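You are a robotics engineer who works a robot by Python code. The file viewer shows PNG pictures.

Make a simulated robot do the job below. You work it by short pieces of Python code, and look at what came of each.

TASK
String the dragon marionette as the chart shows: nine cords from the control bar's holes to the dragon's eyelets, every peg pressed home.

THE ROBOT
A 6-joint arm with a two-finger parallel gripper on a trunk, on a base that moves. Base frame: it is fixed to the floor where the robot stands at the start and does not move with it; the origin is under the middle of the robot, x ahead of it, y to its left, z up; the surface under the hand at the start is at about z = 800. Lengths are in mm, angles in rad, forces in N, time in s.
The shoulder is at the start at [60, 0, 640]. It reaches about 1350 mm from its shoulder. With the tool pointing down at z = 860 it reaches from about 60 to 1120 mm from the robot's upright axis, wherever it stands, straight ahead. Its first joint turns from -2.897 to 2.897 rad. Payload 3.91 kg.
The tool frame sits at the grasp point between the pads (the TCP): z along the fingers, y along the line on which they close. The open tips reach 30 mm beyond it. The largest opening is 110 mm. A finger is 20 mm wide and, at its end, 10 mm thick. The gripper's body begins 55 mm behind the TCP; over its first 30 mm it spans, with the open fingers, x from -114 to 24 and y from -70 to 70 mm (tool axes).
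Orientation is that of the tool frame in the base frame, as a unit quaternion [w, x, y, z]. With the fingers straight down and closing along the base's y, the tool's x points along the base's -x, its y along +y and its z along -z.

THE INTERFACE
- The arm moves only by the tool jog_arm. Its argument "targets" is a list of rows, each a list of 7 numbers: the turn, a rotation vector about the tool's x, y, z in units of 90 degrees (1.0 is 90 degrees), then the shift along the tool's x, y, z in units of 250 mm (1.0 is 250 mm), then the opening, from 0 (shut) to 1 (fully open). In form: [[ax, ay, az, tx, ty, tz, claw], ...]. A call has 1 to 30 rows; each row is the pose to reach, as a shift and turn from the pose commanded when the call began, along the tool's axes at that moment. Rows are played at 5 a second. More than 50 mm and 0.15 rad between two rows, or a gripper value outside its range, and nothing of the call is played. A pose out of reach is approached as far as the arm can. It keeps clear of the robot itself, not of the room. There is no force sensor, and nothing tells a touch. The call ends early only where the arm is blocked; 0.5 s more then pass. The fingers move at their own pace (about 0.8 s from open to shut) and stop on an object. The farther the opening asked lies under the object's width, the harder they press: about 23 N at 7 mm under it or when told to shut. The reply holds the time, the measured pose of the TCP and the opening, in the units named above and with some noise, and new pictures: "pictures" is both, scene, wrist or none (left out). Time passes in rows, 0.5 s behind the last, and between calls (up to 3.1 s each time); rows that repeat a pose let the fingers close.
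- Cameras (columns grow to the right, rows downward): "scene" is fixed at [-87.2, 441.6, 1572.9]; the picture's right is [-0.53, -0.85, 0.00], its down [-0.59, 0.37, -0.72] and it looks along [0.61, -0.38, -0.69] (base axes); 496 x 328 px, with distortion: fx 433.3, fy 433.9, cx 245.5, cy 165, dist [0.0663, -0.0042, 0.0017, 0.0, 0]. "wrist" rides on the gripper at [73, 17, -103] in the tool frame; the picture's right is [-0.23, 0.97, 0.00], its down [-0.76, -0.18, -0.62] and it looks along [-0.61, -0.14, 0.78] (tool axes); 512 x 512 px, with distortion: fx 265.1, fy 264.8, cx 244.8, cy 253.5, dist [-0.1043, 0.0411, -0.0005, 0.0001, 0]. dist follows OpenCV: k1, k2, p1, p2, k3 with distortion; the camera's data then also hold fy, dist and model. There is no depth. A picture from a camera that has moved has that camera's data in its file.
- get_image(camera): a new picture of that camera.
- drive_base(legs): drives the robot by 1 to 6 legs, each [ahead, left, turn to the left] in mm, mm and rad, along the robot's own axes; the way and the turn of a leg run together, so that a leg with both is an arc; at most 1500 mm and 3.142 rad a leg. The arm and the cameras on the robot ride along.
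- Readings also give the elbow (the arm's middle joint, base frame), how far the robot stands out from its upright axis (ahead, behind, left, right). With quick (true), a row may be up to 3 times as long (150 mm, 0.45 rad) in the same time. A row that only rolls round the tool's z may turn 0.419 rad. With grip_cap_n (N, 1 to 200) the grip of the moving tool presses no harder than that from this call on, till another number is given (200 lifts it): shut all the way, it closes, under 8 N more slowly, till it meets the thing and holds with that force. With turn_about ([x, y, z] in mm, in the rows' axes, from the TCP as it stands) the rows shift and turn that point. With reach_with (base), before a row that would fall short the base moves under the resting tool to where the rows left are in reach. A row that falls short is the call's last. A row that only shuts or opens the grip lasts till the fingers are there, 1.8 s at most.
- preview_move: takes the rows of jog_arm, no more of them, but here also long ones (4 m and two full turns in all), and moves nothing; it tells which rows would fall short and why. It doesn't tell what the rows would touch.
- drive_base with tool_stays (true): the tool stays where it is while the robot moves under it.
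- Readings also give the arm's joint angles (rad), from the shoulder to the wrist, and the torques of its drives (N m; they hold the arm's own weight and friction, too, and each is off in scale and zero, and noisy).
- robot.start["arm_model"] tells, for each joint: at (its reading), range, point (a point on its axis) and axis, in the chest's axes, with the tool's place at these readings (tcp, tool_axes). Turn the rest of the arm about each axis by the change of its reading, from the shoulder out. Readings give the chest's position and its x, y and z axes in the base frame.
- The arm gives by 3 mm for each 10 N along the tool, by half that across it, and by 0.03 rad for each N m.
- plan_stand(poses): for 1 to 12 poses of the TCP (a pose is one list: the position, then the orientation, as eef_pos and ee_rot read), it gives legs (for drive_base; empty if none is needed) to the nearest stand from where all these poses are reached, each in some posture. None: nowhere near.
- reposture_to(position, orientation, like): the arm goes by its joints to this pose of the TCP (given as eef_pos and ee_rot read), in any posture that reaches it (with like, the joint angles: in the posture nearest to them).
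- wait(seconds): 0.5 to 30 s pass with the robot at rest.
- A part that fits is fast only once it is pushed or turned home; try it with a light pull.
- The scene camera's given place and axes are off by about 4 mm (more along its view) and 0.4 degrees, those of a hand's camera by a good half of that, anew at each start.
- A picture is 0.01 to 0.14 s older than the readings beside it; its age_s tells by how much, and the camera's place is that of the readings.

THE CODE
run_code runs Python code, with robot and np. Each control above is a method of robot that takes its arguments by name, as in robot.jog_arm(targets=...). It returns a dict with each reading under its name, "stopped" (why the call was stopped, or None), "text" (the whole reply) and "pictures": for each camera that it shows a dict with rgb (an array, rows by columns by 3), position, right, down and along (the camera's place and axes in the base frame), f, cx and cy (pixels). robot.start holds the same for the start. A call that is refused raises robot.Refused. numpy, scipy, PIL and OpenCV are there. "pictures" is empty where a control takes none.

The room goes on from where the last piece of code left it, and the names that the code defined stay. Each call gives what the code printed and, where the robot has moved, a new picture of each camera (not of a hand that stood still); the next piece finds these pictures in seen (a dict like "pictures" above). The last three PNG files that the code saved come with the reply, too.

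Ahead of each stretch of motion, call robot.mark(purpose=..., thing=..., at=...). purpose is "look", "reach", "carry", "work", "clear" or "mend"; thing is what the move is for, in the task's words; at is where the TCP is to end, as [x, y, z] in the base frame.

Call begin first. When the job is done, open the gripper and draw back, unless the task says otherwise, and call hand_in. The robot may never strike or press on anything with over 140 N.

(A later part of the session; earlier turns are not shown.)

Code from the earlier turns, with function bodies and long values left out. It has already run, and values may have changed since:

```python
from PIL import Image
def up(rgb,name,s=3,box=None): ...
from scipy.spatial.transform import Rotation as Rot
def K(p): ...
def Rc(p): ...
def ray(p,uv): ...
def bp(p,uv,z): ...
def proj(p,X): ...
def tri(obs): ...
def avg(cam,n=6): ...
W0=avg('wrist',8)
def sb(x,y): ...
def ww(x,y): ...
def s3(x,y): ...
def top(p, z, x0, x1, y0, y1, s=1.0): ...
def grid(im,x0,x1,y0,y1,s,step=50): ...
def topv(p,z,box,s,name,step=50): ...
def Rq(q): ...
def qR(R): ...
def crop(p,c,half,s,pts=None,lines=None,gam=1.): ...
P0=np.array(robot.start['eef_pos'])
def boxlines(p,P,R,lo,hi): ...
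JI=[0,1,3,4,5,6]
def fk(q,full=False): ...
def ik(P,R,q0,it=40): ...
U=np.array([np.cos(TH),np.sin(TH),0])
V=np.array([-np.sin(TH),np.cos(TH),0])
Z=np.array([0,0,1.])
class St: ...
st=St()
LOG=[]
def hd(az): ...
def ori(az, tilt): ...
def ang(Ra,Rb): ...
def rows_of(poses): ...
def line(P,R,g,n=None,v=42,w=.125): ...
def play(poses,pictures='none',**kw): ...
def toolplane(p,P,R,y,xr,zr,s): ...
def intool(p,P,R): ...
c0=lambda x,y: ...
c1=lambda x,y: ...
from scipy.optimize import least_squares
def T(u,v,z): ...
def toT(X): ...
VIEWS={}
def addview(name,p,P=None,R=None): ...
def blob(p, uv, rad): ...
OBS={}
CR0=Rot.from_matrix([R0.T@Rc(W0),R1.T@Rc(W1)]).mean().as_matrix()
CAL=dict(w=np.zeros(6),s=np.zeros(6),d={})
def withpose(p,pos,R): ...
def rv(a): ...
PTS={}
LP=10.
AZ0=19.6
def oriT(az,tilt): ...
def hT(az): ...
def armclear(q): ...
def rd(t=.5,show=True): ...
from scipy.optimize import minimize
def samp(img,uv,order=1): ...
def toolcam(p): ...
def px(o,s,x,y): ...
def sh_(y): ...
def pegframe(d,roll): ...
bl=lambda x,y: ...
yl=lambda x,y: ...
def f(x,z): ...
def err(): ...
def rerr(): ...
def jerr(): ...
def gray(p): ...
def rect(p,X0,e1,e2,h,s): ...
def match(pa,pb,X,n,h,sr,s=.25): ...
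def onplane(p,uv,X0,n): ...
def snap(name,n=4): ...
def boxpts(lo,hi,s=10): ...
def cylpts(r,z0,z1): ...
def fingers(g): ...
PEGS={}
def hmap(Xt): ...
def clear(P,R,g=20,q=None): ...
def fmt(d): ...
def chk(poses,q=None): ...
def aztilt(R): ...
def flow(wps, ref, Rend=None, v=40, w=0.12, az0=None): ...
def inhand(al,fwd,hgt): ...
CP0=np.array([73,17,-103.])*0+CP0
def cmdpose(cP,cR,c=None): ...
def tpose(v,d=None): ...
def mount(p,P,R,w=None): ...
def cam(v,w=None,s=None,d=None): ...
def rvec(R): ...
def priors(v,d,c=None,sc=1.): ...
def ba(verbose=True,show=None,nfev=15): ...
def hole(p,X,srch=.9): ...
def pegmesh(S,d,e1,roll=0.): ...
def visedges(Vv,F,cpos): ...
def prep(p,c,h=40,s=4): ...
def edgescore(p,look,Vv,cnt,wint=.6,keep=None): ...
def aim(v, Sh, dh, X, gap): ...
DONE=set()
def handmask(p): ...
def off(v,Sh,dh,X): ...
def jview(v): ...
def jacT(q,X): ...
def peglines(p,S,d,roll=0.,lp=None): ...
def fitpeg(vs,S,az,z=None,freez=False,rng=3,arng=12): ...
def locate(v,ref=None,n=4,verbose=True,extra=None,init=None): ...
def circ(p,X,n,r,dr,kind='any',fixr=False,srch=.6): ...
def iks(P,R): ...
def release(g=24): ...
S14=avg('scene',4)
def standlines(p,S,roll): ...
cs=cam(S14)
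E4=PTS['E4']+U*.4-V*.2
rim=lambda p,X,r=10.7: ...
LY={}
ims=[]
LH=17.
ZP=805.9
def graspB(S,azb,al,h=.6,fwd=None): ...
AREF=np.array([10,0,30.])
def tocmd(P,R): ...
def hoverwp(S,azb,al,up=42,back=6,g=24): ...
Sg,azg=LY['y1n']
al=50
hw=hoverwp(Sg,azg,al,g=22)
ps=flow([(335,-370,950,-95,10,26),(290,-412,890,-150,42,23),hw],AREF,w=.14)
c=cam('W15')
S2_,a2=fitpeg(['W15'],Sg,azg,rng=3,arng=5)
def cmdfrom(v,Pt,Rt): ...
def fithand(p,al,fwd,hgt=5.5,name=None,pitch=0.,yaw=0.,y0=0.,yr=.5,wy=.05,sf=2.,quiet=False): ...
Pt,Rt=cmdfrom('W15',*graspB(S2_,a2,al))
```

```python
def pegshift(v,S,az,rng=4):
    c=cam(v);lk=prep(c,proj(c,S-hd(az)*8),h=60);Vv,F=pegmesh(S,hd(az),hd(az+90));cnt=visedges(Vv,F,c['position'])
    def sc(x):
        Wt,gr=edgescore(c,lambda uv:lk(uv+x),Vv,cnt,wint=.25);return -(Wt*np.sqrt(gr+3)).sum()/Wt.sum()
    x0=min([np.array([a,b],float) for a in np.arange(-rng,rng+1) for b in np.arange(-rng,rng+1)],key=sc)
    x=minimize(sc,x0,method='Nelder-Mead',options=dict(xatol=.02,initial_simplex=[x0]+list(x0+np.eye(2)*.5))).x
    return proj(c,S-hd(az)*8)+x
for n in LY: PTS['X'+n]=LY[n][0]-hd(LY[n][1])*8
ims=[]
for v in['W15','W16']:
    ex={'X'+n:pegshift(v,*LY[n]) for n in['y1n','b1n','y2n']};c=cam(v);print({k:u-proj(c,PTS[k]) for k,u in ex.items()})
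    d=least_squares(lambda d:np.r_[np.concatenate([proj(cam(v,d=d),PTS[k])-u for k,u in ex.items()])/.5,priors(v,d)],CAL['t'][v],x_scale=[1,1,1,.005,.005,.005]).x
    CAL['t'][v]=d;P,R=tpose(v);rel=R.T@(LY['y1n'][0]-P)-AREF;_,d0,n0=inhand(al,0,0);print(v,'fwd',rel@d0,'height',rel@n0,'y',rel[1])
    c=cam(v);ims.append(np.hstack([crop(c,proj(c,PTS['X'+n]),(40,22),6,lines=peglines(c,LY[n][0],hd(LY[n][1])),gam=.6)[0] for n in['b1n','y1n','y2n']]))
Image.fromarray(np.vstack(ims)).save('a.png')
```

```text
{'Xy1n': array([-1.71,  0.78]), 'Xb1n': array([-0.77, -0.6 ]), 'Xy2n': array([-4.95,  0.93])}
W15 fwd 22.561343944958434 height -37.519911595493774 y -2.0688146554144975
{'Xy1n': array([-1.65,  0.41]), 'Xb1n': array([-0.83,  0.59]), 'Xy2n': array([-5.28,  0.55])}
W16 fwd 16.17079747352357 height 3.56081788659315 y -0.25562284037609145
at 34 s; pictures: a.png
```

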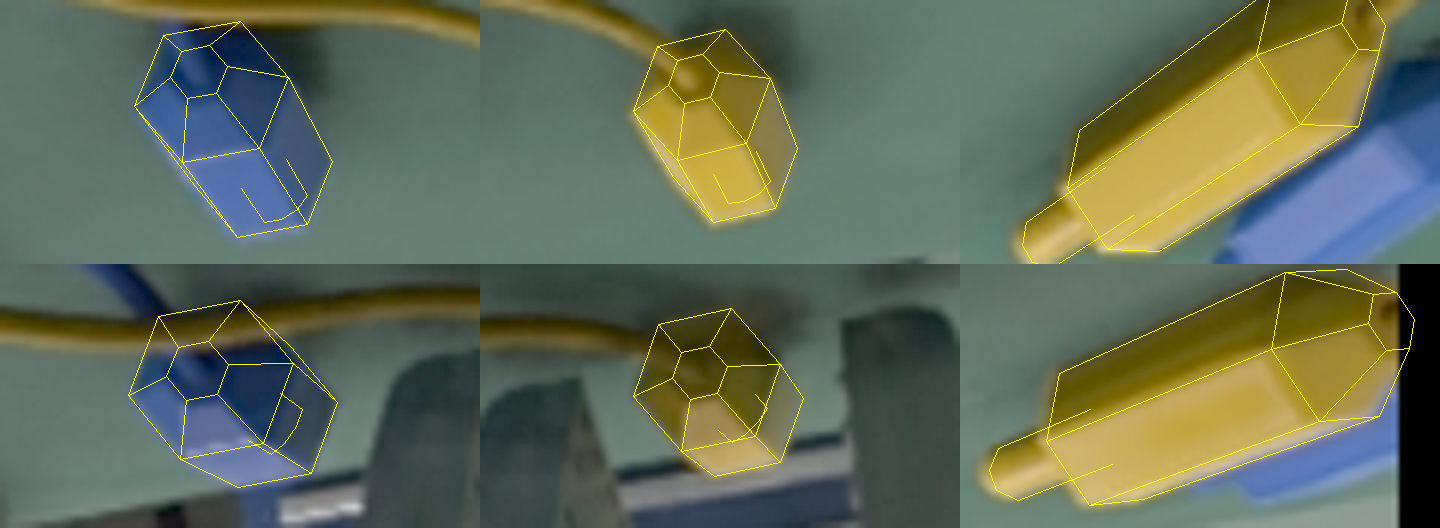

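```python
for n in LY: PTS.pop('X'+n)
P=st.P-Z*1.8
r=play([(P,st.R,st.g),(P,st.R,0.)])
snap('W17');Sh,dh,im=fithand(VIEWS['W17'],al,16.2,name='b.png',sf=.7)
def insertwp(X,az,al,gap,g=0):
    P,_=tocmd(X+Z*gap,np.eye(3));return (*toT(P),az,al-90,g)
az=55
ps=flow([(266,-419,850,-165,44,0),(370,-375,1000,-95,12,0),(480,-300,1030,-20,-18,0),(535,-165,935,42,-37,0),insertwp(PTS['H4'],az,al,40),insertwp(PTS['H4'],az,al,15)],Sh,w=.14)
print(chk(ps)); print(max(np.linalg.norm(P+R@(Sh-dh*20)-E4-Z*20) for P,R,g in ps))
```

```text
t 34.7 cmd [ 410.64 -293.31  825.72] err [ 1.26 -1.59  2.38] rot err deg [-0.2  -0.01  0.1 ] open 12.7
in hand: height 4.93 y -0.28 fwd 16.5 roll 1 deg; score 4.84
n 34 q [-0.39  0.02  1.97 -0.53  1.62 -0.8 ] margin 0.12 upperarm 127 maxdq 0.15 | body 57 box 100 brown 32 cam 40 flange 83 stalk 62 fing 22 arm 117
321.33960504630375
at 35 s; pictures: scene, wrist, b.png
```

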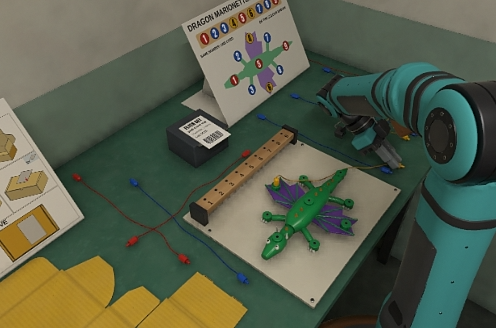

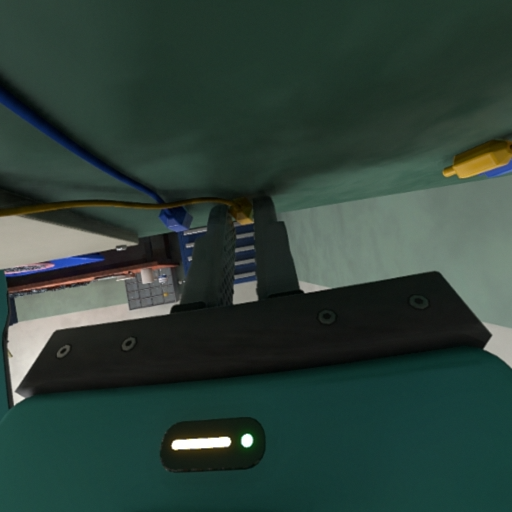

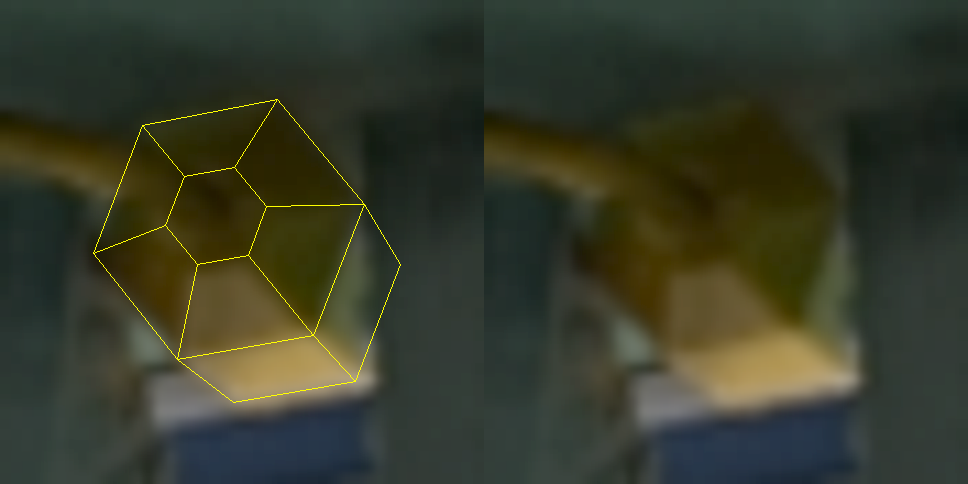

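```python
def fitflow(wps,ref,**kw):
    for v,w in[(40,.125),(44,.135),(47,.143),(49,.148)]:
        ps=flow(wps,ref,v=v,w=w,**kw)
        if len(ps)<=30: break
    return ps
ps=fitflow([(268,-417,850,-160,43,0),(370,-375,990,-95,12,0),(480,-300,1020,-20,-18,0),(535,-160,925,42,-37,0),insertwp(PTS['H4'],az,al,16)],Sh)
print(chk(ps))
robot.mark(purpose='carry',thing='second yellow peg to hole 4',at=(ps[-1][0]-Z*16).tolist())
r=play(ps)
locate('W18');Sh,dh,im=fithand(VIEWS['W18'],al,16.2,name='b.png',sf=.7);o=off('W18',Sh,dh,PTS['H4'])
qt,qc,q=jview('W18');print((qt-qc)[JI]*1000,r['joint torques'])
up(VIEWS['W18']['rgb'],'a.png',3,(0,0,512,340))
```

```text
n 31 q [-0.39  0.02  1.97 -0.53  1.62 -0.8 ] margin 0.13 upperarm 128 maxdq 0.16 | body 57 box 101 brown 21 cam 41 flange 83 stalk 63 fing 22 arm 118
t 42.2 cmd [555.27  95.53 894.66] err [-0.37 -0.53 -0.06] rot err deg [-0.09 -0.1  -0.13] open 12.7
W18 E2 E7 H5 H6 H7 H8 H9 rms 0.14 true-cmd [-1.52 -0.5  -1.14] [-0.11 -0.11 -0.13]
in hand: height 4.79 y -0.38 fwd 16.3 roll 1 deg; score 4.67
tip-hole: along hand -1.07, across 1.19; shoulder gap 15.08; lean 0.08 deg
[-0.6  -1.73  4.46 -0.89 -1.36  4.96] [-1.46, -23.6, -1.16, -18.22, -0.6, 0.7, -0.3]
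at 42 s; pictures: scene, wrist, b.png, a.png
```

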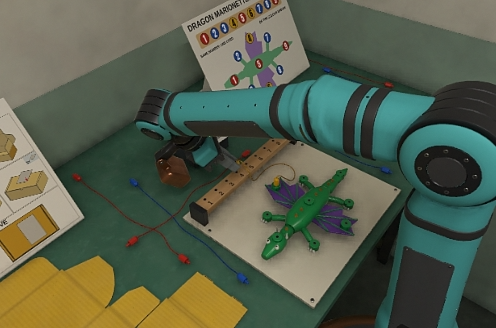

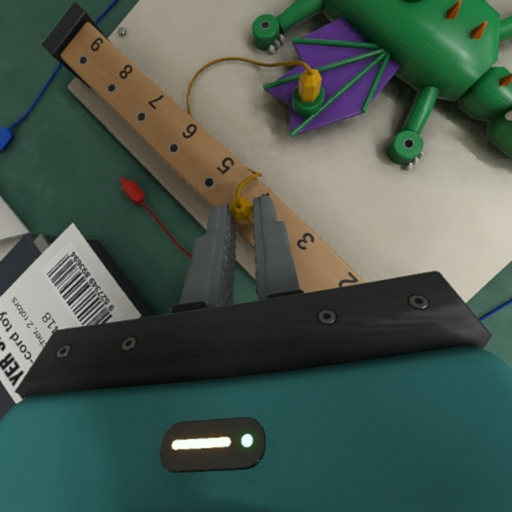

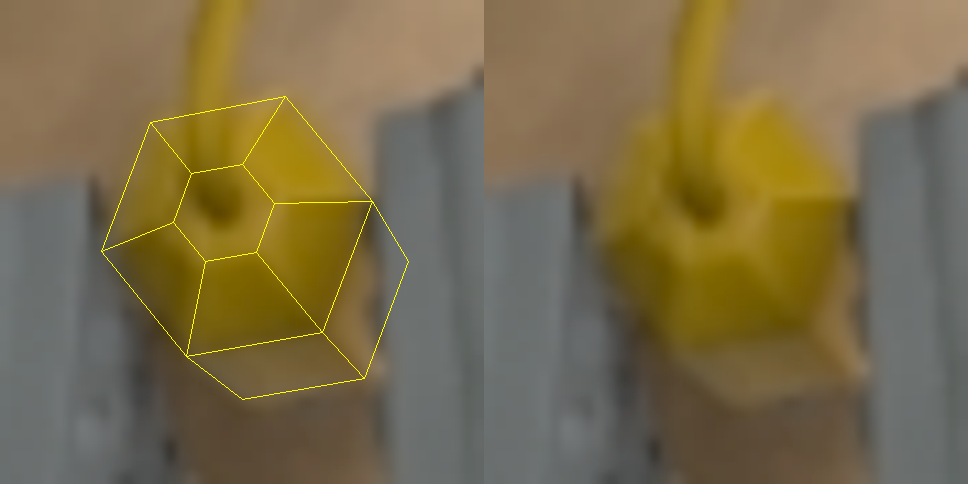

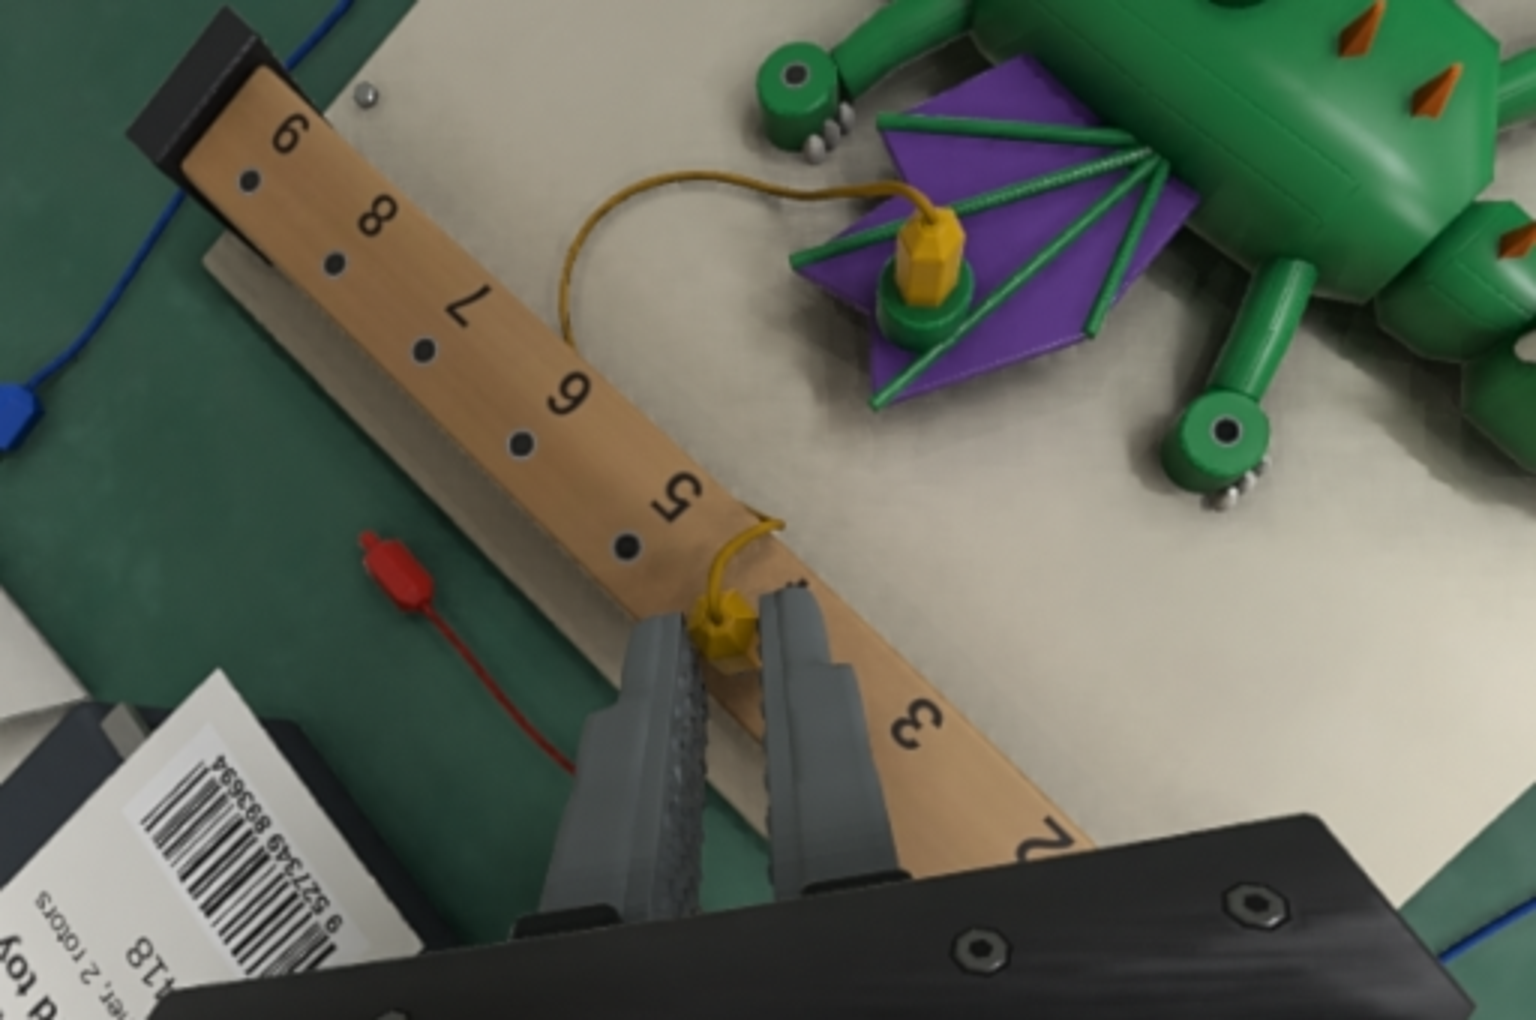

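```python
for v in['W9','W10','W11','W12','W13','W8']:
    for k in [k for k in OBS if k[0]==v]: del OBS[k]
ba(show=['W6','W14','W18'])
o=off('W18',Sh,dh,PTS['H4'])
def step(v,X,gap,n=2,j1=0.):
    P,R=tpose(v);S=P+R@Sh;tip=S+R@dh*LP;dl=(X-tip)*[1,1,0]+Z*(X[2]+gap-S[2])
    qa=ik(st.P,st.R,st.q)[0];dq=(ik(st.P+dl,st.R,qa)[0]-qa)[JI]*1000;print('step',dl,'dq',dq)
    return dl
dl=step('W18',PTS['H4'],11.5)
r=play([(st.P+dl*[.7,.7,.4],st.R,0),(st.P+dl,st.R,0)])
locate('W19');o=off('W19',Sh,dh,PTS['H4'])
qt,qc,q=jview('W19');print((qt-qc)[JI]*1000,r['joint torques'])
```

```text
wrist [1.84 1.03 1.54] [-0.08  0.16 -0.01] scene [-1.19  3.07 -2.8 ] [ 0.02 -0.32 -0.11] cmd [ 0.38 -0.6   1.17] [ 0.01  0.08 -0.04]
W14 6 rms 0.04 worst H6 0.08 true-read [ 0.29 -0.18 -0.84] true-cmd [ 0.89 -0.3   0.99] [-0.02 -0.    0.03]
W18 7 rms 0.05 worst H7 0.10 true-read [-0.91  0.18  0.57] true-cmd [-1.28  0.2  -0.64] [-0.11 -0.15 -0.19]
W6 13 rms 0.04 worst H8 0.10 true-read [ 0.77 -0.23 -0.64] true-cmd [-0.21 -0.91  1.31] [ 0.13  0.05 -0.19]
E2 [420.36 -72.58 821.47] [0.52 0.5  0.79]
E3 [296.58 -71.81 821.16] [0.62 0.57 0.88]
E4 [ 450.02 -146.79  838.77] [0.5  0.49 1.1 ]
E5 [ 358.08 -142.02  851.31] [0.48 0.49 0.76]
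E7 [ 419.45 -220.36  821.43] [0.48 0.52 0.85]
E8 [ 295.68 -219.54  821.22] [0.53 0.59 0.84]
E9 [ 356.9  -288.47  824.56] [0.51 0.81 1.  ]
H1 [543.6   -3.41 847.37] [0.57 0.57 0.73]
H5 [ 542.69 -151.21  847.37] [0.51 0.44 0.72]
H9 [ 541.79 -298.96  847.34] [0.57 0.47 0.72]
tip-hole: along hand -1.14, across 1.08; shoulder gap 14.95; lean 0.11 deg
step [ 1.34  0.81 -3.45] dq [-0.43  4.52  1.59  0.33 -5.06  3.44]
t 43.0 cmd [556.62  96.34 891.21] err [-1.92  0.76  1.79] rot err deg [-0.09 -0.1  -0.13] open 12.7
W19 E2 E7 H5 H6 H7 H8 H9 rms 0.05 true-cmd [-1.01  1.14  0.24] [-0.11 -0.18 -0.19]
tip-hole: along hand 0.98, across -0.02; shoulder gap 12.37; lean 0.14 deg
[-2.85 -0.87  0.74  0.19  1.66  6.96] [-1.25, -23.29, -1.29, -18.56, -0.67, 0.67, -0.25]
at 43 s; pictures: scene, wrist
```

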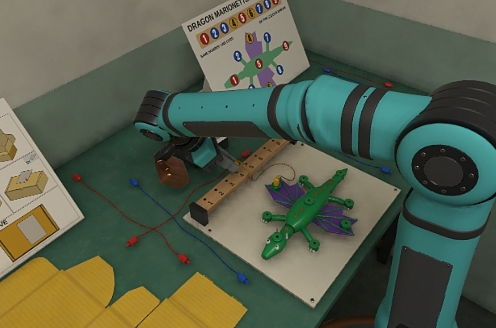

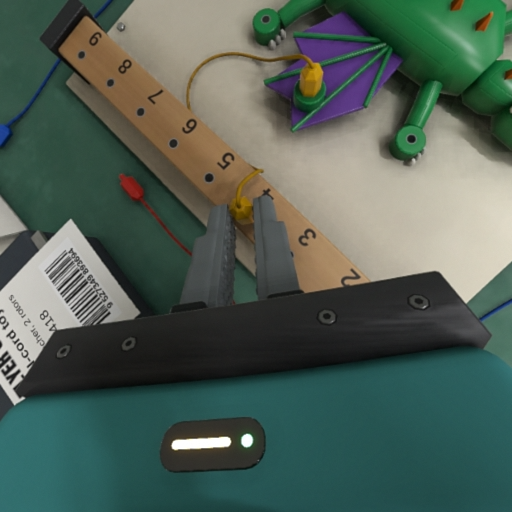

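```python
VN=[20]
def look(ref=None,verbose=True):
    v='W%d'%VN[0];VN[0]+=1;locate(v,verbose=verbose);return v
def lag(v):
    P,R=tpose(v);cP,cR=cmdpose(VIEWS[v]['cP'],VIEWS[v]['cR']);return (P+R@Sh)-(cP+cR@Sh)
def gapof(v,X):
    P,R=tpose(v);return (P+R@Sh-X)[2]
def start(v,X,bias=np.zeros(3),to=4.):
    dl=step(v,X,to)+bias;g0=gapof(v,X)
    P=st.P+dl*[1,1,0];top_=min(0,11.3-g0)
    r=play([(P+Z*top_,st.R,0),(P+Z*(top_+(dl[2]-top_)*.45),st.R,0),(P+Z*dl[2],st.R,0)])
    v2=look();off(v2,Sh,dh,X);print('extra lag %.2f'%(lag(v2)-lag(v))[2],r['joint torques']);return v2
X=PTS['H4'];v0='W19'
robot.mark(purpose='work',thing='press the yellow peg into hole 4',at=(st.P-Z*12).tolist())
v=start(v0,X,np.array([0,-.4,0]))
_=fithand(VIEWS[v],al,16.2,name='b.png',sf=.7)
```

```text
step [-0.28 -0.94 -8.37] dq [  1.28   3.99  11.73  -0.3  -14.13   6.97]
t 43.9 cmd [556.33  95.   882.85] err [0.07 1.4  2.15] rot err deg [-0.21 -0.19 -0.19] open 12.7
W20 E2 E7 H5 H6 H7 H8 H9 rms 0.05 true-cmd [-0.41  1.38  1.85] [-0.24 -0.18 -0.2 ]
tip-hole: along hand -0.09, across -0.63; shoulder gap 5.67; lean 0.25 deg
extra lag 1.67 [-0.48, -21.85, -1.0, -15.82, -0.28, 0.55, -0.22]
in hand: height 4.81 y -0.28 fwd 16.1 roll 0 deg; score 4.81
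at 44 s; pictures: scene, wrist, b.png
```

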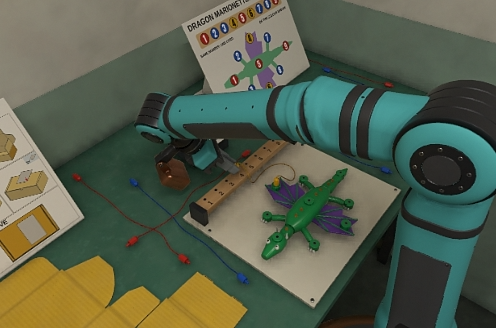

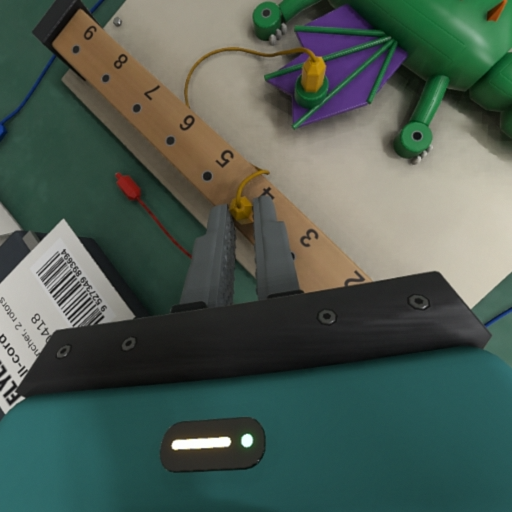

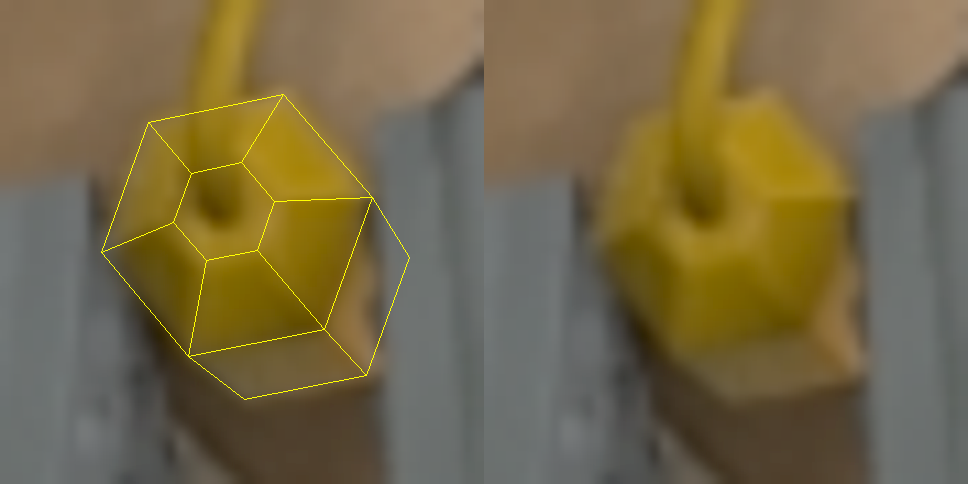

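```python
def home(v,v0,X,over=5.0):
    # command so that the arm is wound up by 'over' mm at the seat
    ex=(lag(v)-lag(v0))[2]; dz=gapof(v,X)-ex+over
    r=play(line(st.P-Z*dz,st.R,0,n=3));v2=look();off(v2,Sh,dh,X);ex=(lag(v2)-lag(v0))[2];print('pressed: extra lag %.2f'%ex,r['joint torques'])
    S2,_,_=fithand(VIEWS[v2],al,(Sh-AREF)@dh,sf=.7)
    return v2,ex
def tug(v,ex,X,by=2.3):
    g0=gapof(v,X)
    r=play(line(st.P+Z*(ex+by),st.R,0,n=2));v2=look();print('pull: hand rose %.2f of %.1f'%(gapof(v2,X)-g0,by),r['joint torques']);return v2
v,ex=home(v,v0,X)
if ex>3.2 and gapof(v,X)<2.5: v=tug(v,ex,X)
```

```text
t 44.9 cmd [556.33  95.   873.85] err [-0.53  1.3   5.75] rot err deg [-0.69 -0.1  -0.1 ] open 12.7
W21 E2 E7 H5 H6 H7 H8 H9 rms 0.04 true-cmd [-0.79  1.61  4.2 ] [-0.61 -0.17 -0.17]
tip-hole: along hand -0.24, across -0.27; shoulder gap -0.85; lean 0.61 deg
pressed: extra lag 4.15 [0.1, -17.05, -0.84, -12.24, 0.69, -0.85, -0.23]
in hand: height 4.83 y -0.14 fwd 16.1 roll 2 deg; score 4.87
t 45.6 cmd [556.33  95.   880.3 ] err [-0.43  1.   -0.5 ] rot err deg [-0.05  0.02 -0.25] open 12.7
W22 E2 H5 H6 H7 H8 H9 rms 0.03 true-cmd [-0.72  1.24 -1.87] [-0.05 -0.08 -0.26]
pull: hand rose 0.18 of 2.3 [-0.35, -24.61, -1.13, -19.57, -1.36, 1.14, -0.24]
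at 46 s; pictures: scene, wrist
```

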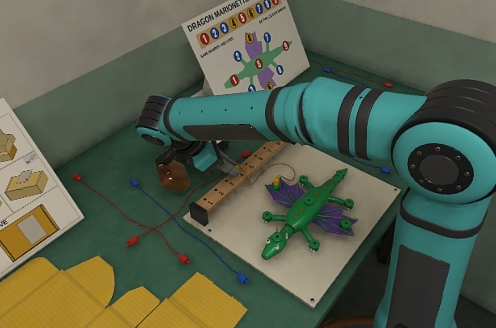

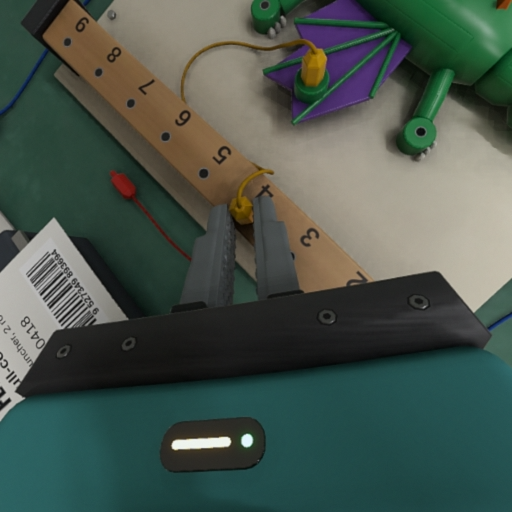

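```python
DONE.add('H4');PEGS['h4']=(543,-114.3,868,7)
Image.fromarray(np.hstack([crop(W0,(362,82),(32,22),14,gam=.7)[0],crop(VIEWS['S'],(163,222),(22,22),14,gam=.7)[0]])).save('a.png')
cW0,cS,cW1=cam('W0'),cam('S'),cam('W1')
ims=[]
for n,S,a,vs in[('r2l',bp(cW0,ww(1058,140),ZP),85,['W0','S']),('r1n',bp(cS,s3(557,783),ZP),180,['S']),('b4n',bp(cS,s3(734,841),ZP),168,['S']),('b4f',bp(cW0,ww(918,444),ZP),-5,['W0','S']),('r1f',bp(cW0,ww(1050,521),ZP),0,['W0','S']),('r3n',bp(cW1,ww(44,368),ZP),-170,['W1','S'])]:
    S,a=fitpeg(vs,S,a+AZ0,rng=3,arng=12);LY[n]=(S,a);print(n,toT(S),a-AZ0);c=cam(vs[0])
    ims.append(np.vstack([crop(c,proj(c,S-hd(a)*4),(14,14),9,lines=l,gam=.7)[0] for l in(peglines(c,S,hd(a)),None)]))
Image.fromarray(np.hstack(ims)).save('b.png')
def main(P,R):
    s=[x for x in iks(P,R) if x[0][4]>0];return s[0] if s else None
for n,als,das in[('r1n',(45,50),(0,-15)),('r1f',(50,),(0,10)),('r2l',(50,),(0,)),('b4f',(52,),(0,)),('r3n',(45,),(0,15,30))]:
    for a_ in als:
        for da in das:
            P,R=graspB(LY[n][0],LY[n][1]+da,a_);m=main(P,R);q=None if m is None else np.insert(m[0],2,0);print(n,a_,da,m,'upper %.0f'%(armclear(q) if m else -1),fmt(clear(P,R,24,q)))
topv(cS,800,(230,950,-100,600),1.4,'c.png')
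```

```text
r2l [612.  163.5 805.9] 88.53966887833758
r1n [486.14 120.34 805.9 ] 179.52789929969512
b4n [361.54  81.87 805.9 ] 171.94607497715415
b4f [755.77  33.57 805.9 ] -14.035267437454682
r1f [876.41 110.62 805.9 ] -1.1753884710091107
r3n [ 434.97 -747.24  805.9 ] -180.233314487496
r1n 45 0 (array([-0.57,  0.14,  1.98,  0.17,  1.79, -2.94]), 0.06) upper 105 body 46 box 89 brown 114 cam 34 flange 75 stalk 56 fing 9 arm 112
r1n 45 -15 (array([-0.49,  0.12,  2.01,  0.3 ,  1.75, -2.78]), 0.22) upper 109 body 46 box 89 brown 114 cam 34 flange 75 stalk 56 fing 9 arm 112
r1n 50 0 (array([-0.56,  0.18,  1.97,  0.18,  1.85, -2.94]), 0.06) upper 99 body 40 box 85 brown 114 cam 22 flange 65 stalk 44 fing 8 arm 97
r1n 50 -15 (array([-0.49,  0.15,  2.  ,  0.32,  1.81, -2.79]), 0.2) upper 103 body 40 box 85 brown 114 cam 22 flange 65 stalk 44 fing 8 arm 97
r1f 50 0 (array([-0.55,  0.19,  1.94, -0.89,  0.23,  1.02]), 0.62) upper 96 body 40 box 85 brown 114 cam 22 flange 65 stalk 44 fing 8 arm 97
r1f 50 10 (array([-0.5 ,  0.19,  1.95, -0.02,  0.13,  0.02]), 0.61) upper 97 body 40 box 85 brown 114 cam 22 flange 65 stalk 44 fing 8 arm 97
r2l 50 0 (array([-0.33,  0.05,  2.13,  0.97,  1.19, -2.05]), 0.44) upper 122 body 26 box 85 brown 114 cam 19 flange 65 stalk 44 fing 8 arm 81
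b4f 52 0 (array([-0.53,  0.  ,  2.19, -1.32,  0.35,  1.58]), 0.38) upper 130 body 38 box 83 brown 115 cam 17 flange 60 stalk 38 fing 8 arm 61
r3n 45 0 (array([ 0.58,  0.62,  1.26, -0.61,  1.77,  2.26]), 0.24) upper 54 body -654 box 89 brown 114 cam 34 flange 75 stalk 56 fing 9 arm -566
r3n 45 15 (array([ 0.55,  0.55,  1.38, -0.7 ,  1.59,  2.12]), 0.42) upper 63 body 46 box 89 brown 114 cam 34 flange 75 stalk 56 fing 9 arm 112
r3n 45 30 (array([ 0.54,  0.47,  1.5 , -0.78,  1.4 ,  1.98]), 0.6) upper 74 body 46 box 89 brown 114 cam 34 flange 75 stalk 56 fing 9 arm 112
at 46 s; pictures: a.png, b.png, c.png
```

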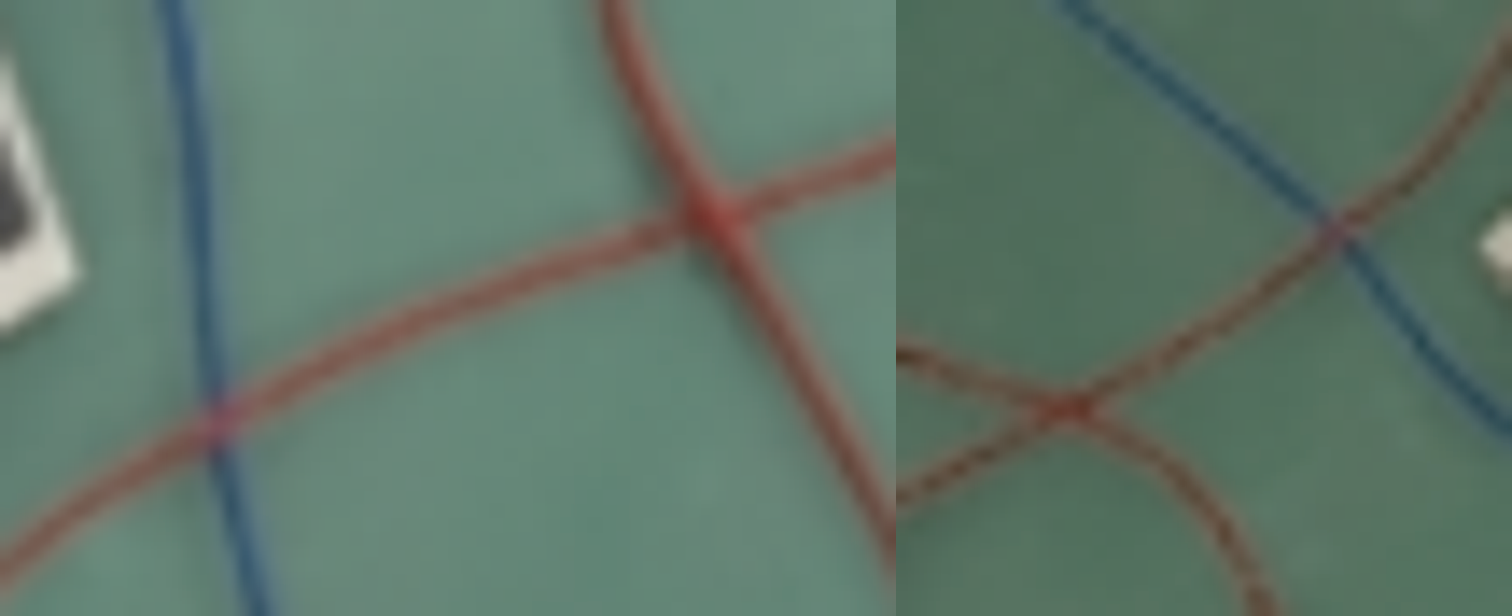

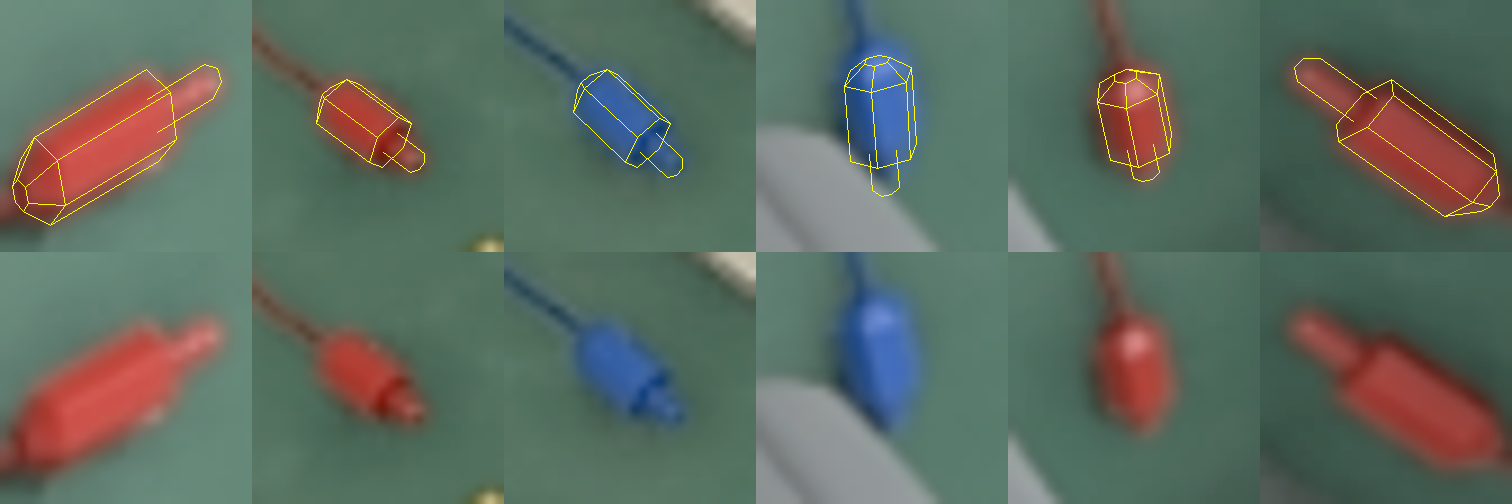

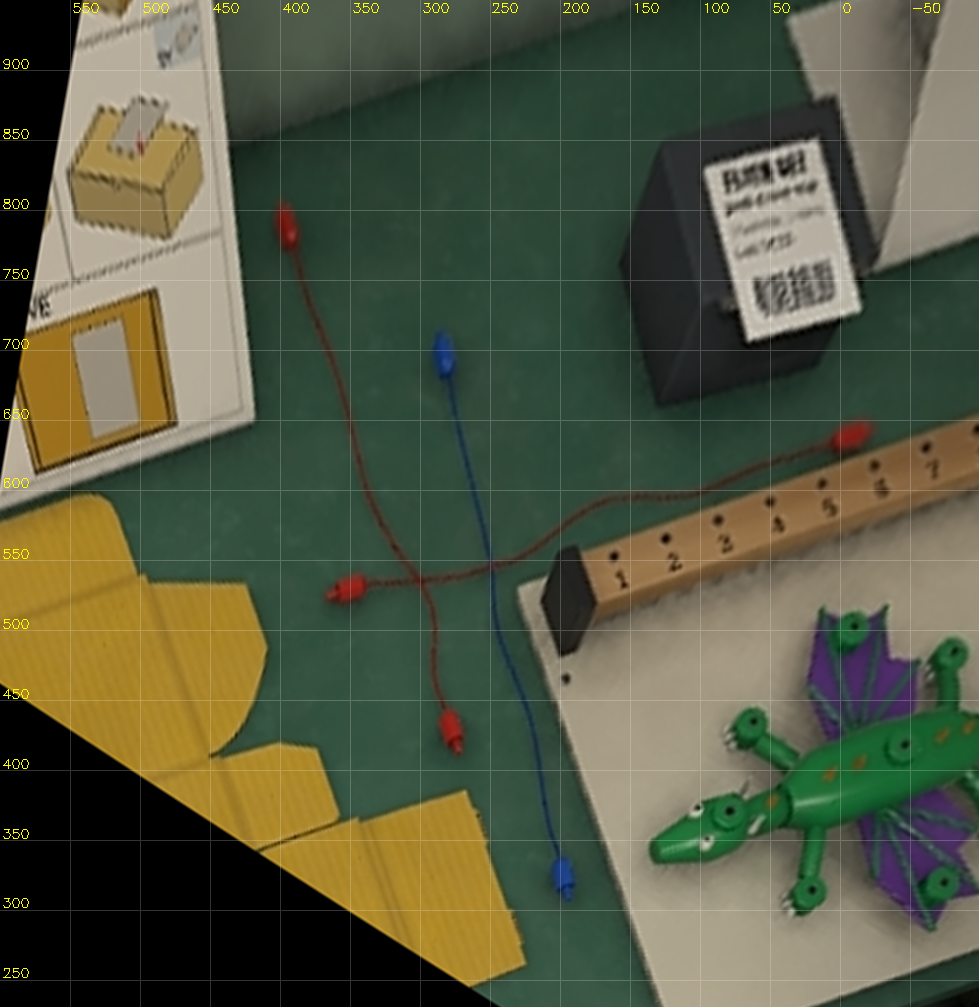

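```python
def raydist(q,uv):
    pts=fk(q,True)[2];a,b=pts[1],pts[3];c=cam('S');d=ray(c,uv)[0];e=(b-a)/np.linalg.norm(b-a);n=np.cross(d,e);n/=np.linalg.norm(n)
    t=np.linalg.lstsq(np.stack([d,-e],1),a-c['position'],rcond=None)[0];X=a+e*t[1];dist=(c['position']-a)@n
    return 'd %.0f at z %.0f, side azimuth %.0f (arm faces %.0f)'%(abs(dist),(X+n*dist)[2],np.degrees(np.arctan2(*(n*np.sign(dist))[1::-1])),-np.degrees(q[0]))
qS3=np.array(LOG[2][3]['joint angles'])
for uv in[(1128,975),(1150,900),(1185,760),(1222,620),(1243,500),(1357,950),(1400,790),(1480,610)]: print(raydist(qS3,s3(*uv)))
Sn=avg('scene',4);up(Sn['rgb'],'a.png',4,(280,60,496,328))
for uv in[(359,320),(368,280),(385,240),(401,205),(445,320),(470,260)]: print(uv,raydist(st.q,np.array(uv,float)))
```

```text
d 53 at z 765, side azimuth 34 (arm faces -27)
d 50 at z 838, side azimuth 34 (arm faces -27)
d 49 at z 957, side azimuth 34 (arm faces -27)
d 48 at z 1057, side azimuth 33 (arm faces -27)
d 52 at z 1130, side azimuth 34 (arm faces -27)
d 59 at z 877, side azimuth -157 (arm faces -27)
d 52 at z 996, side azimuth -156 (arm faces -27)
d 56 at z 1116, side azimuth -157 (arm faces -27)
(359, 320) d 80 at z 797, side azimuth 40 (arm faces 23)
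(368, 280) d 75 at z 922, side azimuth 39 (arm faces 23)
(385, 240) d 59 at z 1028, side azimuth 37 (arm faces 23)
(401, 205) d 47 at z 1107, side azimuth 35 (arm faces 23)
(445, 320) d 51 at z 897, side azimuth -157 (arm faces 23)
(470, 260) d 54 at z 1053, side azimuth -157 (arm faces 23)
at 46 s; pictures: a.png
```

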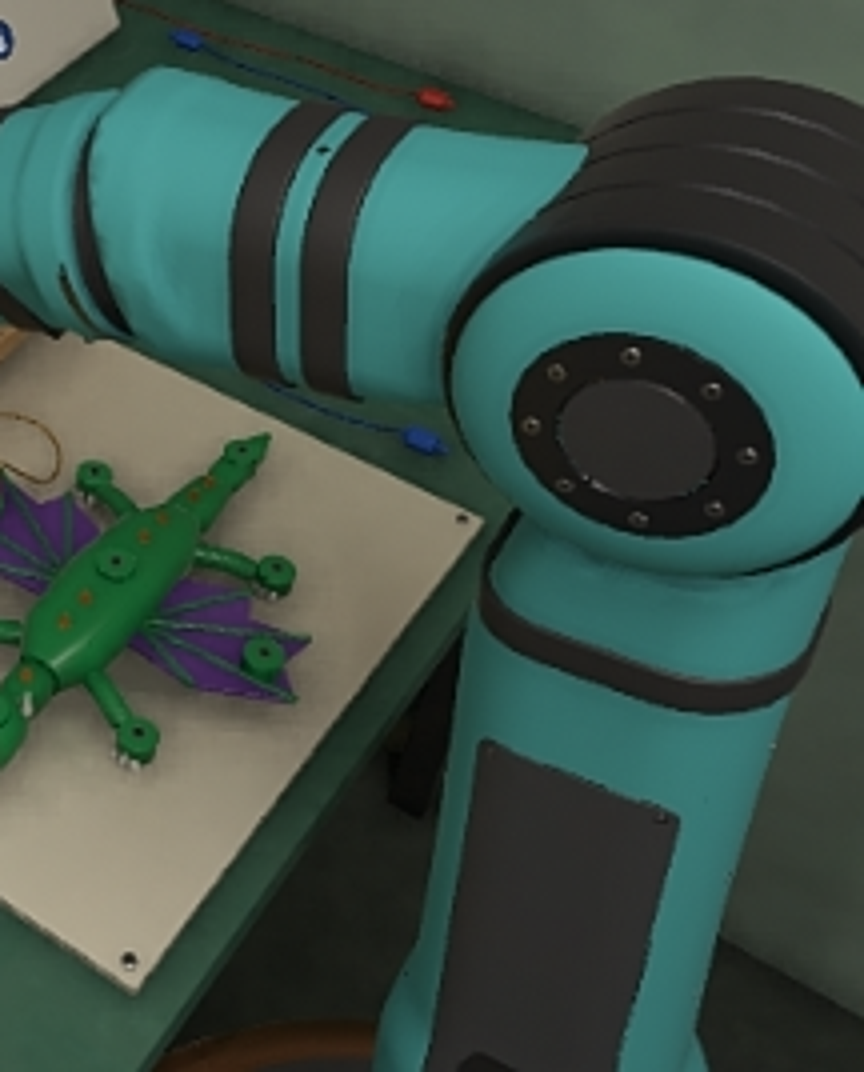

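```python
def fingers(g):
    return np.vstack([np.vstack([boxpts([-10,g/2,0],[10,g/2+10,30],4),boxpts([-11,g/2,-32],[11,g/2+16,0],5),boxpts([-15,g/2,-52],[15,g/2+20,-32],8)])*[1,s,1] for s in(1,-1)])
def leave(wps,g=22,back=28,upx=10,ref=None,unload=2.,**kw):
    ref=AREF if ref is None else ref
    sv=(st.P,st.R,st.g);rel=[(st.P-Z*unload,st.R,g/110)]*2;st.P,st.R,st.g=rel[-1]
    a,t=aztilt(st.R);a+=360*np.round((wps[0][3]-a)/360);b=toT(st.P+st.R@ref-st.R[:,2]*back+Z*upx)
    for v_,w_ in[(40,.125),(44,.135),(47,.143),(49,.148)]:
        ps=flow([(*b,a,t,g)]+list(wps),ref,v=v_,w=w_,**kw)
        if len(ps)<=28: break
    st.P,st.R,st.g=sv
    return rel+ps
Sg,azg=LY['r1n'];al=48;azh=azg-7
hw=hoverwp(Sg,azh,al,g=26)
ps=leave([(560,-20,945,85,-18,24),(520,90,915,150,30,26),hw]);print(chk(ps[2:]))
robot.mark(purpose='clear',thing='yellow peg in hole 4',at=ps[4][0].tolist())
def seehover(S,az,rng=4,arng=9):
    v=look(verbose=False);c=cam(v);S2,a2=fitpeg([v],S,az,rng=rng,arng=arng);print(v,'peg',toT(S2),'az %.1f'%(a2-AZ0),'shift',toT(S2-S))
    Image.fromarray(np.hstack([crop(c,proj(c,S2-hd(a2)*6),(24,24),10,lines=l,gam=.7)[0] for l in(peglines(c,S2,hd(a2)),None)])).save('b.png')
    return v,S2,a2
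robot.mark(purpose='reach',thing='near peg of a red cord (after letting go of cord 4)',at=graspB(Sg,azh,al)[0].tolist())
r=play(ps)
v,Sg,azg=seehover(Sg,azg)
```

```text
n 24 q [-0.53  0.13  1.93  0.24  1.88 -2.85] margin 0.12 upperarm 107 maxdq 0.12 | body 67 box 108 brown 49 cam 67 flange 110 stalk 89 fing 5 arm 144
t 51.5 cmd [454.17 284.75 868.64] err [  5.13 -10.05  43.46] rot err deg [ 0.83 -7.1  -9.13] open 24.5
W23 peg [488.71 122.51 805.9 ] az 176.0 shift [2.57 2.16 0.  ]
at 52 s; pictures: scene, wrist, b.png
```

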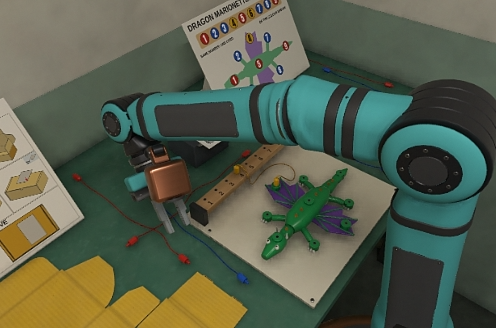

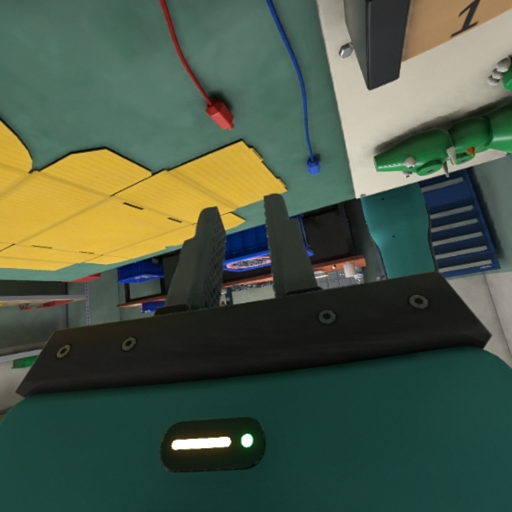

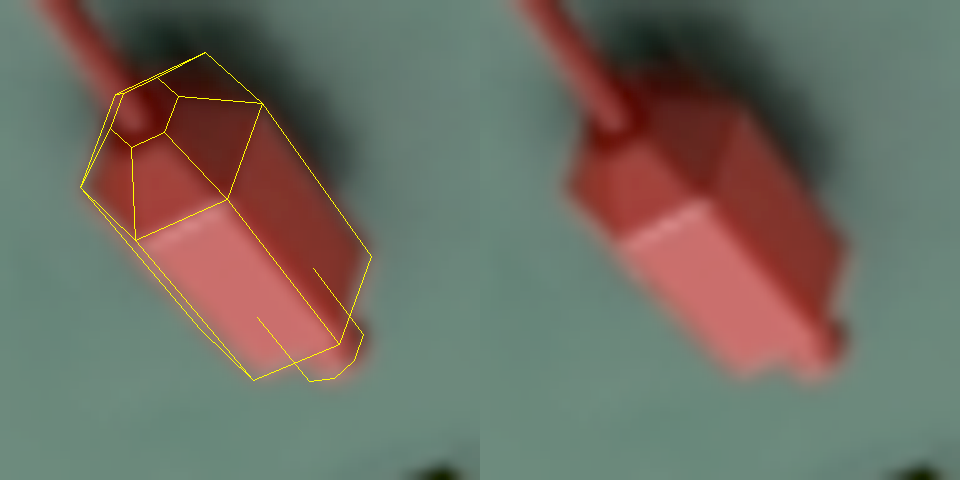

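```python
print(st.last['text'])
print([ (round(np.linalg.norm(P-st.mP),1),round(np.degrees(ang(R,st.mR)),1)) for P,R,g in ps[-7:]])
q=np.array(LOG[-2][3]['joint angles'])
for P,R,g in ps:
    q=ik(P,R,q)[0]
    print(q[JI],end=' ')
```

```text
time_s: 51.5
eef_pos: [459.3, 274.7, 912.1]
ee_rot: [0.01, 0.937, 0.024, -0.349]
opening: 24.5
joint angles: [-0.489, 0.047, 0.0, 1.906, 0.288, 1.84, -2.723]
joint torques: [-0.86, -24.69, -1.17, -18.34, 0.38, 1.06, -0.19]
elbow: [125.3, 33.6, 1230.6]
out of reach, approached as far as the arm can: row 24 (row 24: the arm would meet the robot's body; short by 10.0 mm and 0.052 rad)
joints allow a turn about the tool's z of: [5.411, 0.0]
robot x, y, heading: [0.3, 1.0, 0.005]
stands out: [659.0, 305.0, 343.0, 305.0]
chest position: [62.7, 0.8, 639.9]
chest axes: [[1.0, 0.0, -0.0028], [0.0, 1.0, -0.0011], [0.0028, 0.0011, 1.0]]
[(np.float64(46.9), np.float64(24.5)), (np.float64(38.8), np.float64(17.6)), (np.float64(27.2), np.float64(10.8)), (np.float64(8.9), np.float64(3.9)), (np.float64(14.3), np.float64(3.0)), (np.float64(34.7), np.float64(8.7)), (np.float64(44.9), np.float64(11.6))]
[-0.39  0.03  1.99 -0.53  1.59 -0.79] [-0.39  0.03  1.99 -0.53  1.59 -0.79] [-0.4   0.03  1.96 -0.53  1.62 -0.8 ] [-0.43  0.03  1.92 -0.52  1.67 -0.81] [-0.46 -0.01  1.9  -0.49  1.64 -0.88] [-0.48 -0.04  1.9  -0.46  1.59 -0.96] [-0.49 -0.07  1.9  -0.43  1.55 -1.04] [-0.5  -0.1   1.9  -0.38  1.5  -1.14] [-0.5  -0.12  1.9  -0.33  1.46 -1.24] [-0.5  -0.13  1.91 -0.27  1.42 -1.35] [-0.49 -0.15  1.92 -0.2   1.39 -1.46] [-0.48 -0.16  1.92 -0.13  1.38 -1.58] [-0.47 -0.16  1.92 -0.05  1.37 -1.71] [-0.45 -0.17  1.93  0.02  1.39 -1.83] [-0.44 -0.16  1.93  0.08  1.41 -1.95] [-0.43 -0.15  1.93  0.14  1.44 -2.07] [-0.42 -0.14  1.92  0.19  1.48 -2.17] [-0.42 -0.12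  1.92  0.23  1.53 -2.28] [-0.42 -0.1   1.91  0.26  1.59 -2.37] [-0.43 -0.07  1.91  0.29  1.65 -2.46] [-0.44 -0.04  1.9   0.3   1.71 -2.54] [-0.45 -0.01  1.9   0.3   1.77 -2.61] [-0.47  0.03  1.9   0.29  1.81 -2.69] [-0.49  0.07  1.91  0.28  1.85 -2.76] [-0.51  0.11  1.92  0.26  1.87 -2.82] [-0.53  0.13  1.93  0.24  1.88 -2.85]
at 52 s; pictures: none, as the robot has not moved
```

```python
print(robot.preview_move(targets=[[0,0,0,0,0,0,24.5/110]])['text'])
def resync():
    p=robot.get_image(camera='wrist')['pictures']['wrist'];Rk=Rc(p)@CR0.T
    R=Rot.from_matrix([st.mR,Rk]).mean().as_matrix();P=(st.mP+p['position']-R@CP0)/2
    st.P,st.R=tocmd(P,R);st.g=st.last['opening']/110;print('resync',st.P,st.mP)
resync();VIEWS['W23']['cP'],VIEWS['W23']['cR']=st.P.copy(),st.R.copy();locate('W23')
Sg,azg=fitpeg(['W23'],Sg,azg,rng=3,arng=5);print(toT(Sg),azg-AZ0)
def pv(ps):
    out=[];sv=(st.P,st.R,st.g)
    return robot.preview_move(targets=rows_of(ps[:30]))['text']
for a_,da in[(48,-4),(48,-9),(46,-6),(46,-12)]:
    Pt,Rt=cmdfrom('W23',*graspB(Sg,azg+da,a_));A=toT(Pt+Rt@AREF)
    ps=flow([(*(A+[3,0,30]),azg+da-AZ0,a_-3,26),(*A,azg+da-AZ0,a_,26)],AREF,v=25);print(a_,da,chk(ps),pv(ps))
```

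```text
every row is in reach
resync [458.94 275.87 909.06] [459.3 274.7 912.1]
W23  rms 0.00 true-cmd [ 0.02 -0.05  0.09] [-0.    0.01  0.  ]
[487.1  121.74 805.9 ] 176.62091704084625
48 -4 n 5 q [-0.53  0.16  1.98  0.24  1.81 -2.87] margin 0.14 upperarm 102 maxdq 0.06 | body 41 box 85 brown 113 cam 25 flange 68 stalk 47 fing -1 arm 102 would fall short: row 1, 2, 3, 4, 5 (row 1: the arm would meet the robot's body; short by 5.0 mm and 0.017 rad; no clear posture reaches the last pose from here; it does with the base 100.0 mm ahead and 0.0 to the left; it does with the tool turned by [0.175, 0.035, -0.192] rad about the base axes; with reach_with the robot looks for a place from which the rows are in reach)
48 -9 n 5 q [-0.51  0.15  1.99  0.29  1.79 -2.81] margin 0.18 upperarm 104 maxdq 0.03 | body 41 box 85 brown 113 cam 25 flange 68 stalk 47 fing -1 arm 102 every row is in reach
46 -6 n 5 q [-0.52  0.14  1.99  0.25  1.78 -2.84] margin 0.16 upperarm 105 maxdq 0.04 | body 44 box 87 brown 112 cam 30 flange 72 stalk 52 fing -1 arm 108 every row is in reach
46 -12 n 5 q [-0.5   0.13  2.    0.3   1.76 -2.78] margin 0.19 upperarm 107 maxdq 0.03 | body 44 box 87 brown 112 cam 30 flange 72 stalk 52 fing -1 arm 108 every row is in reach
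at 52 s; pictures: scene, wrist
```

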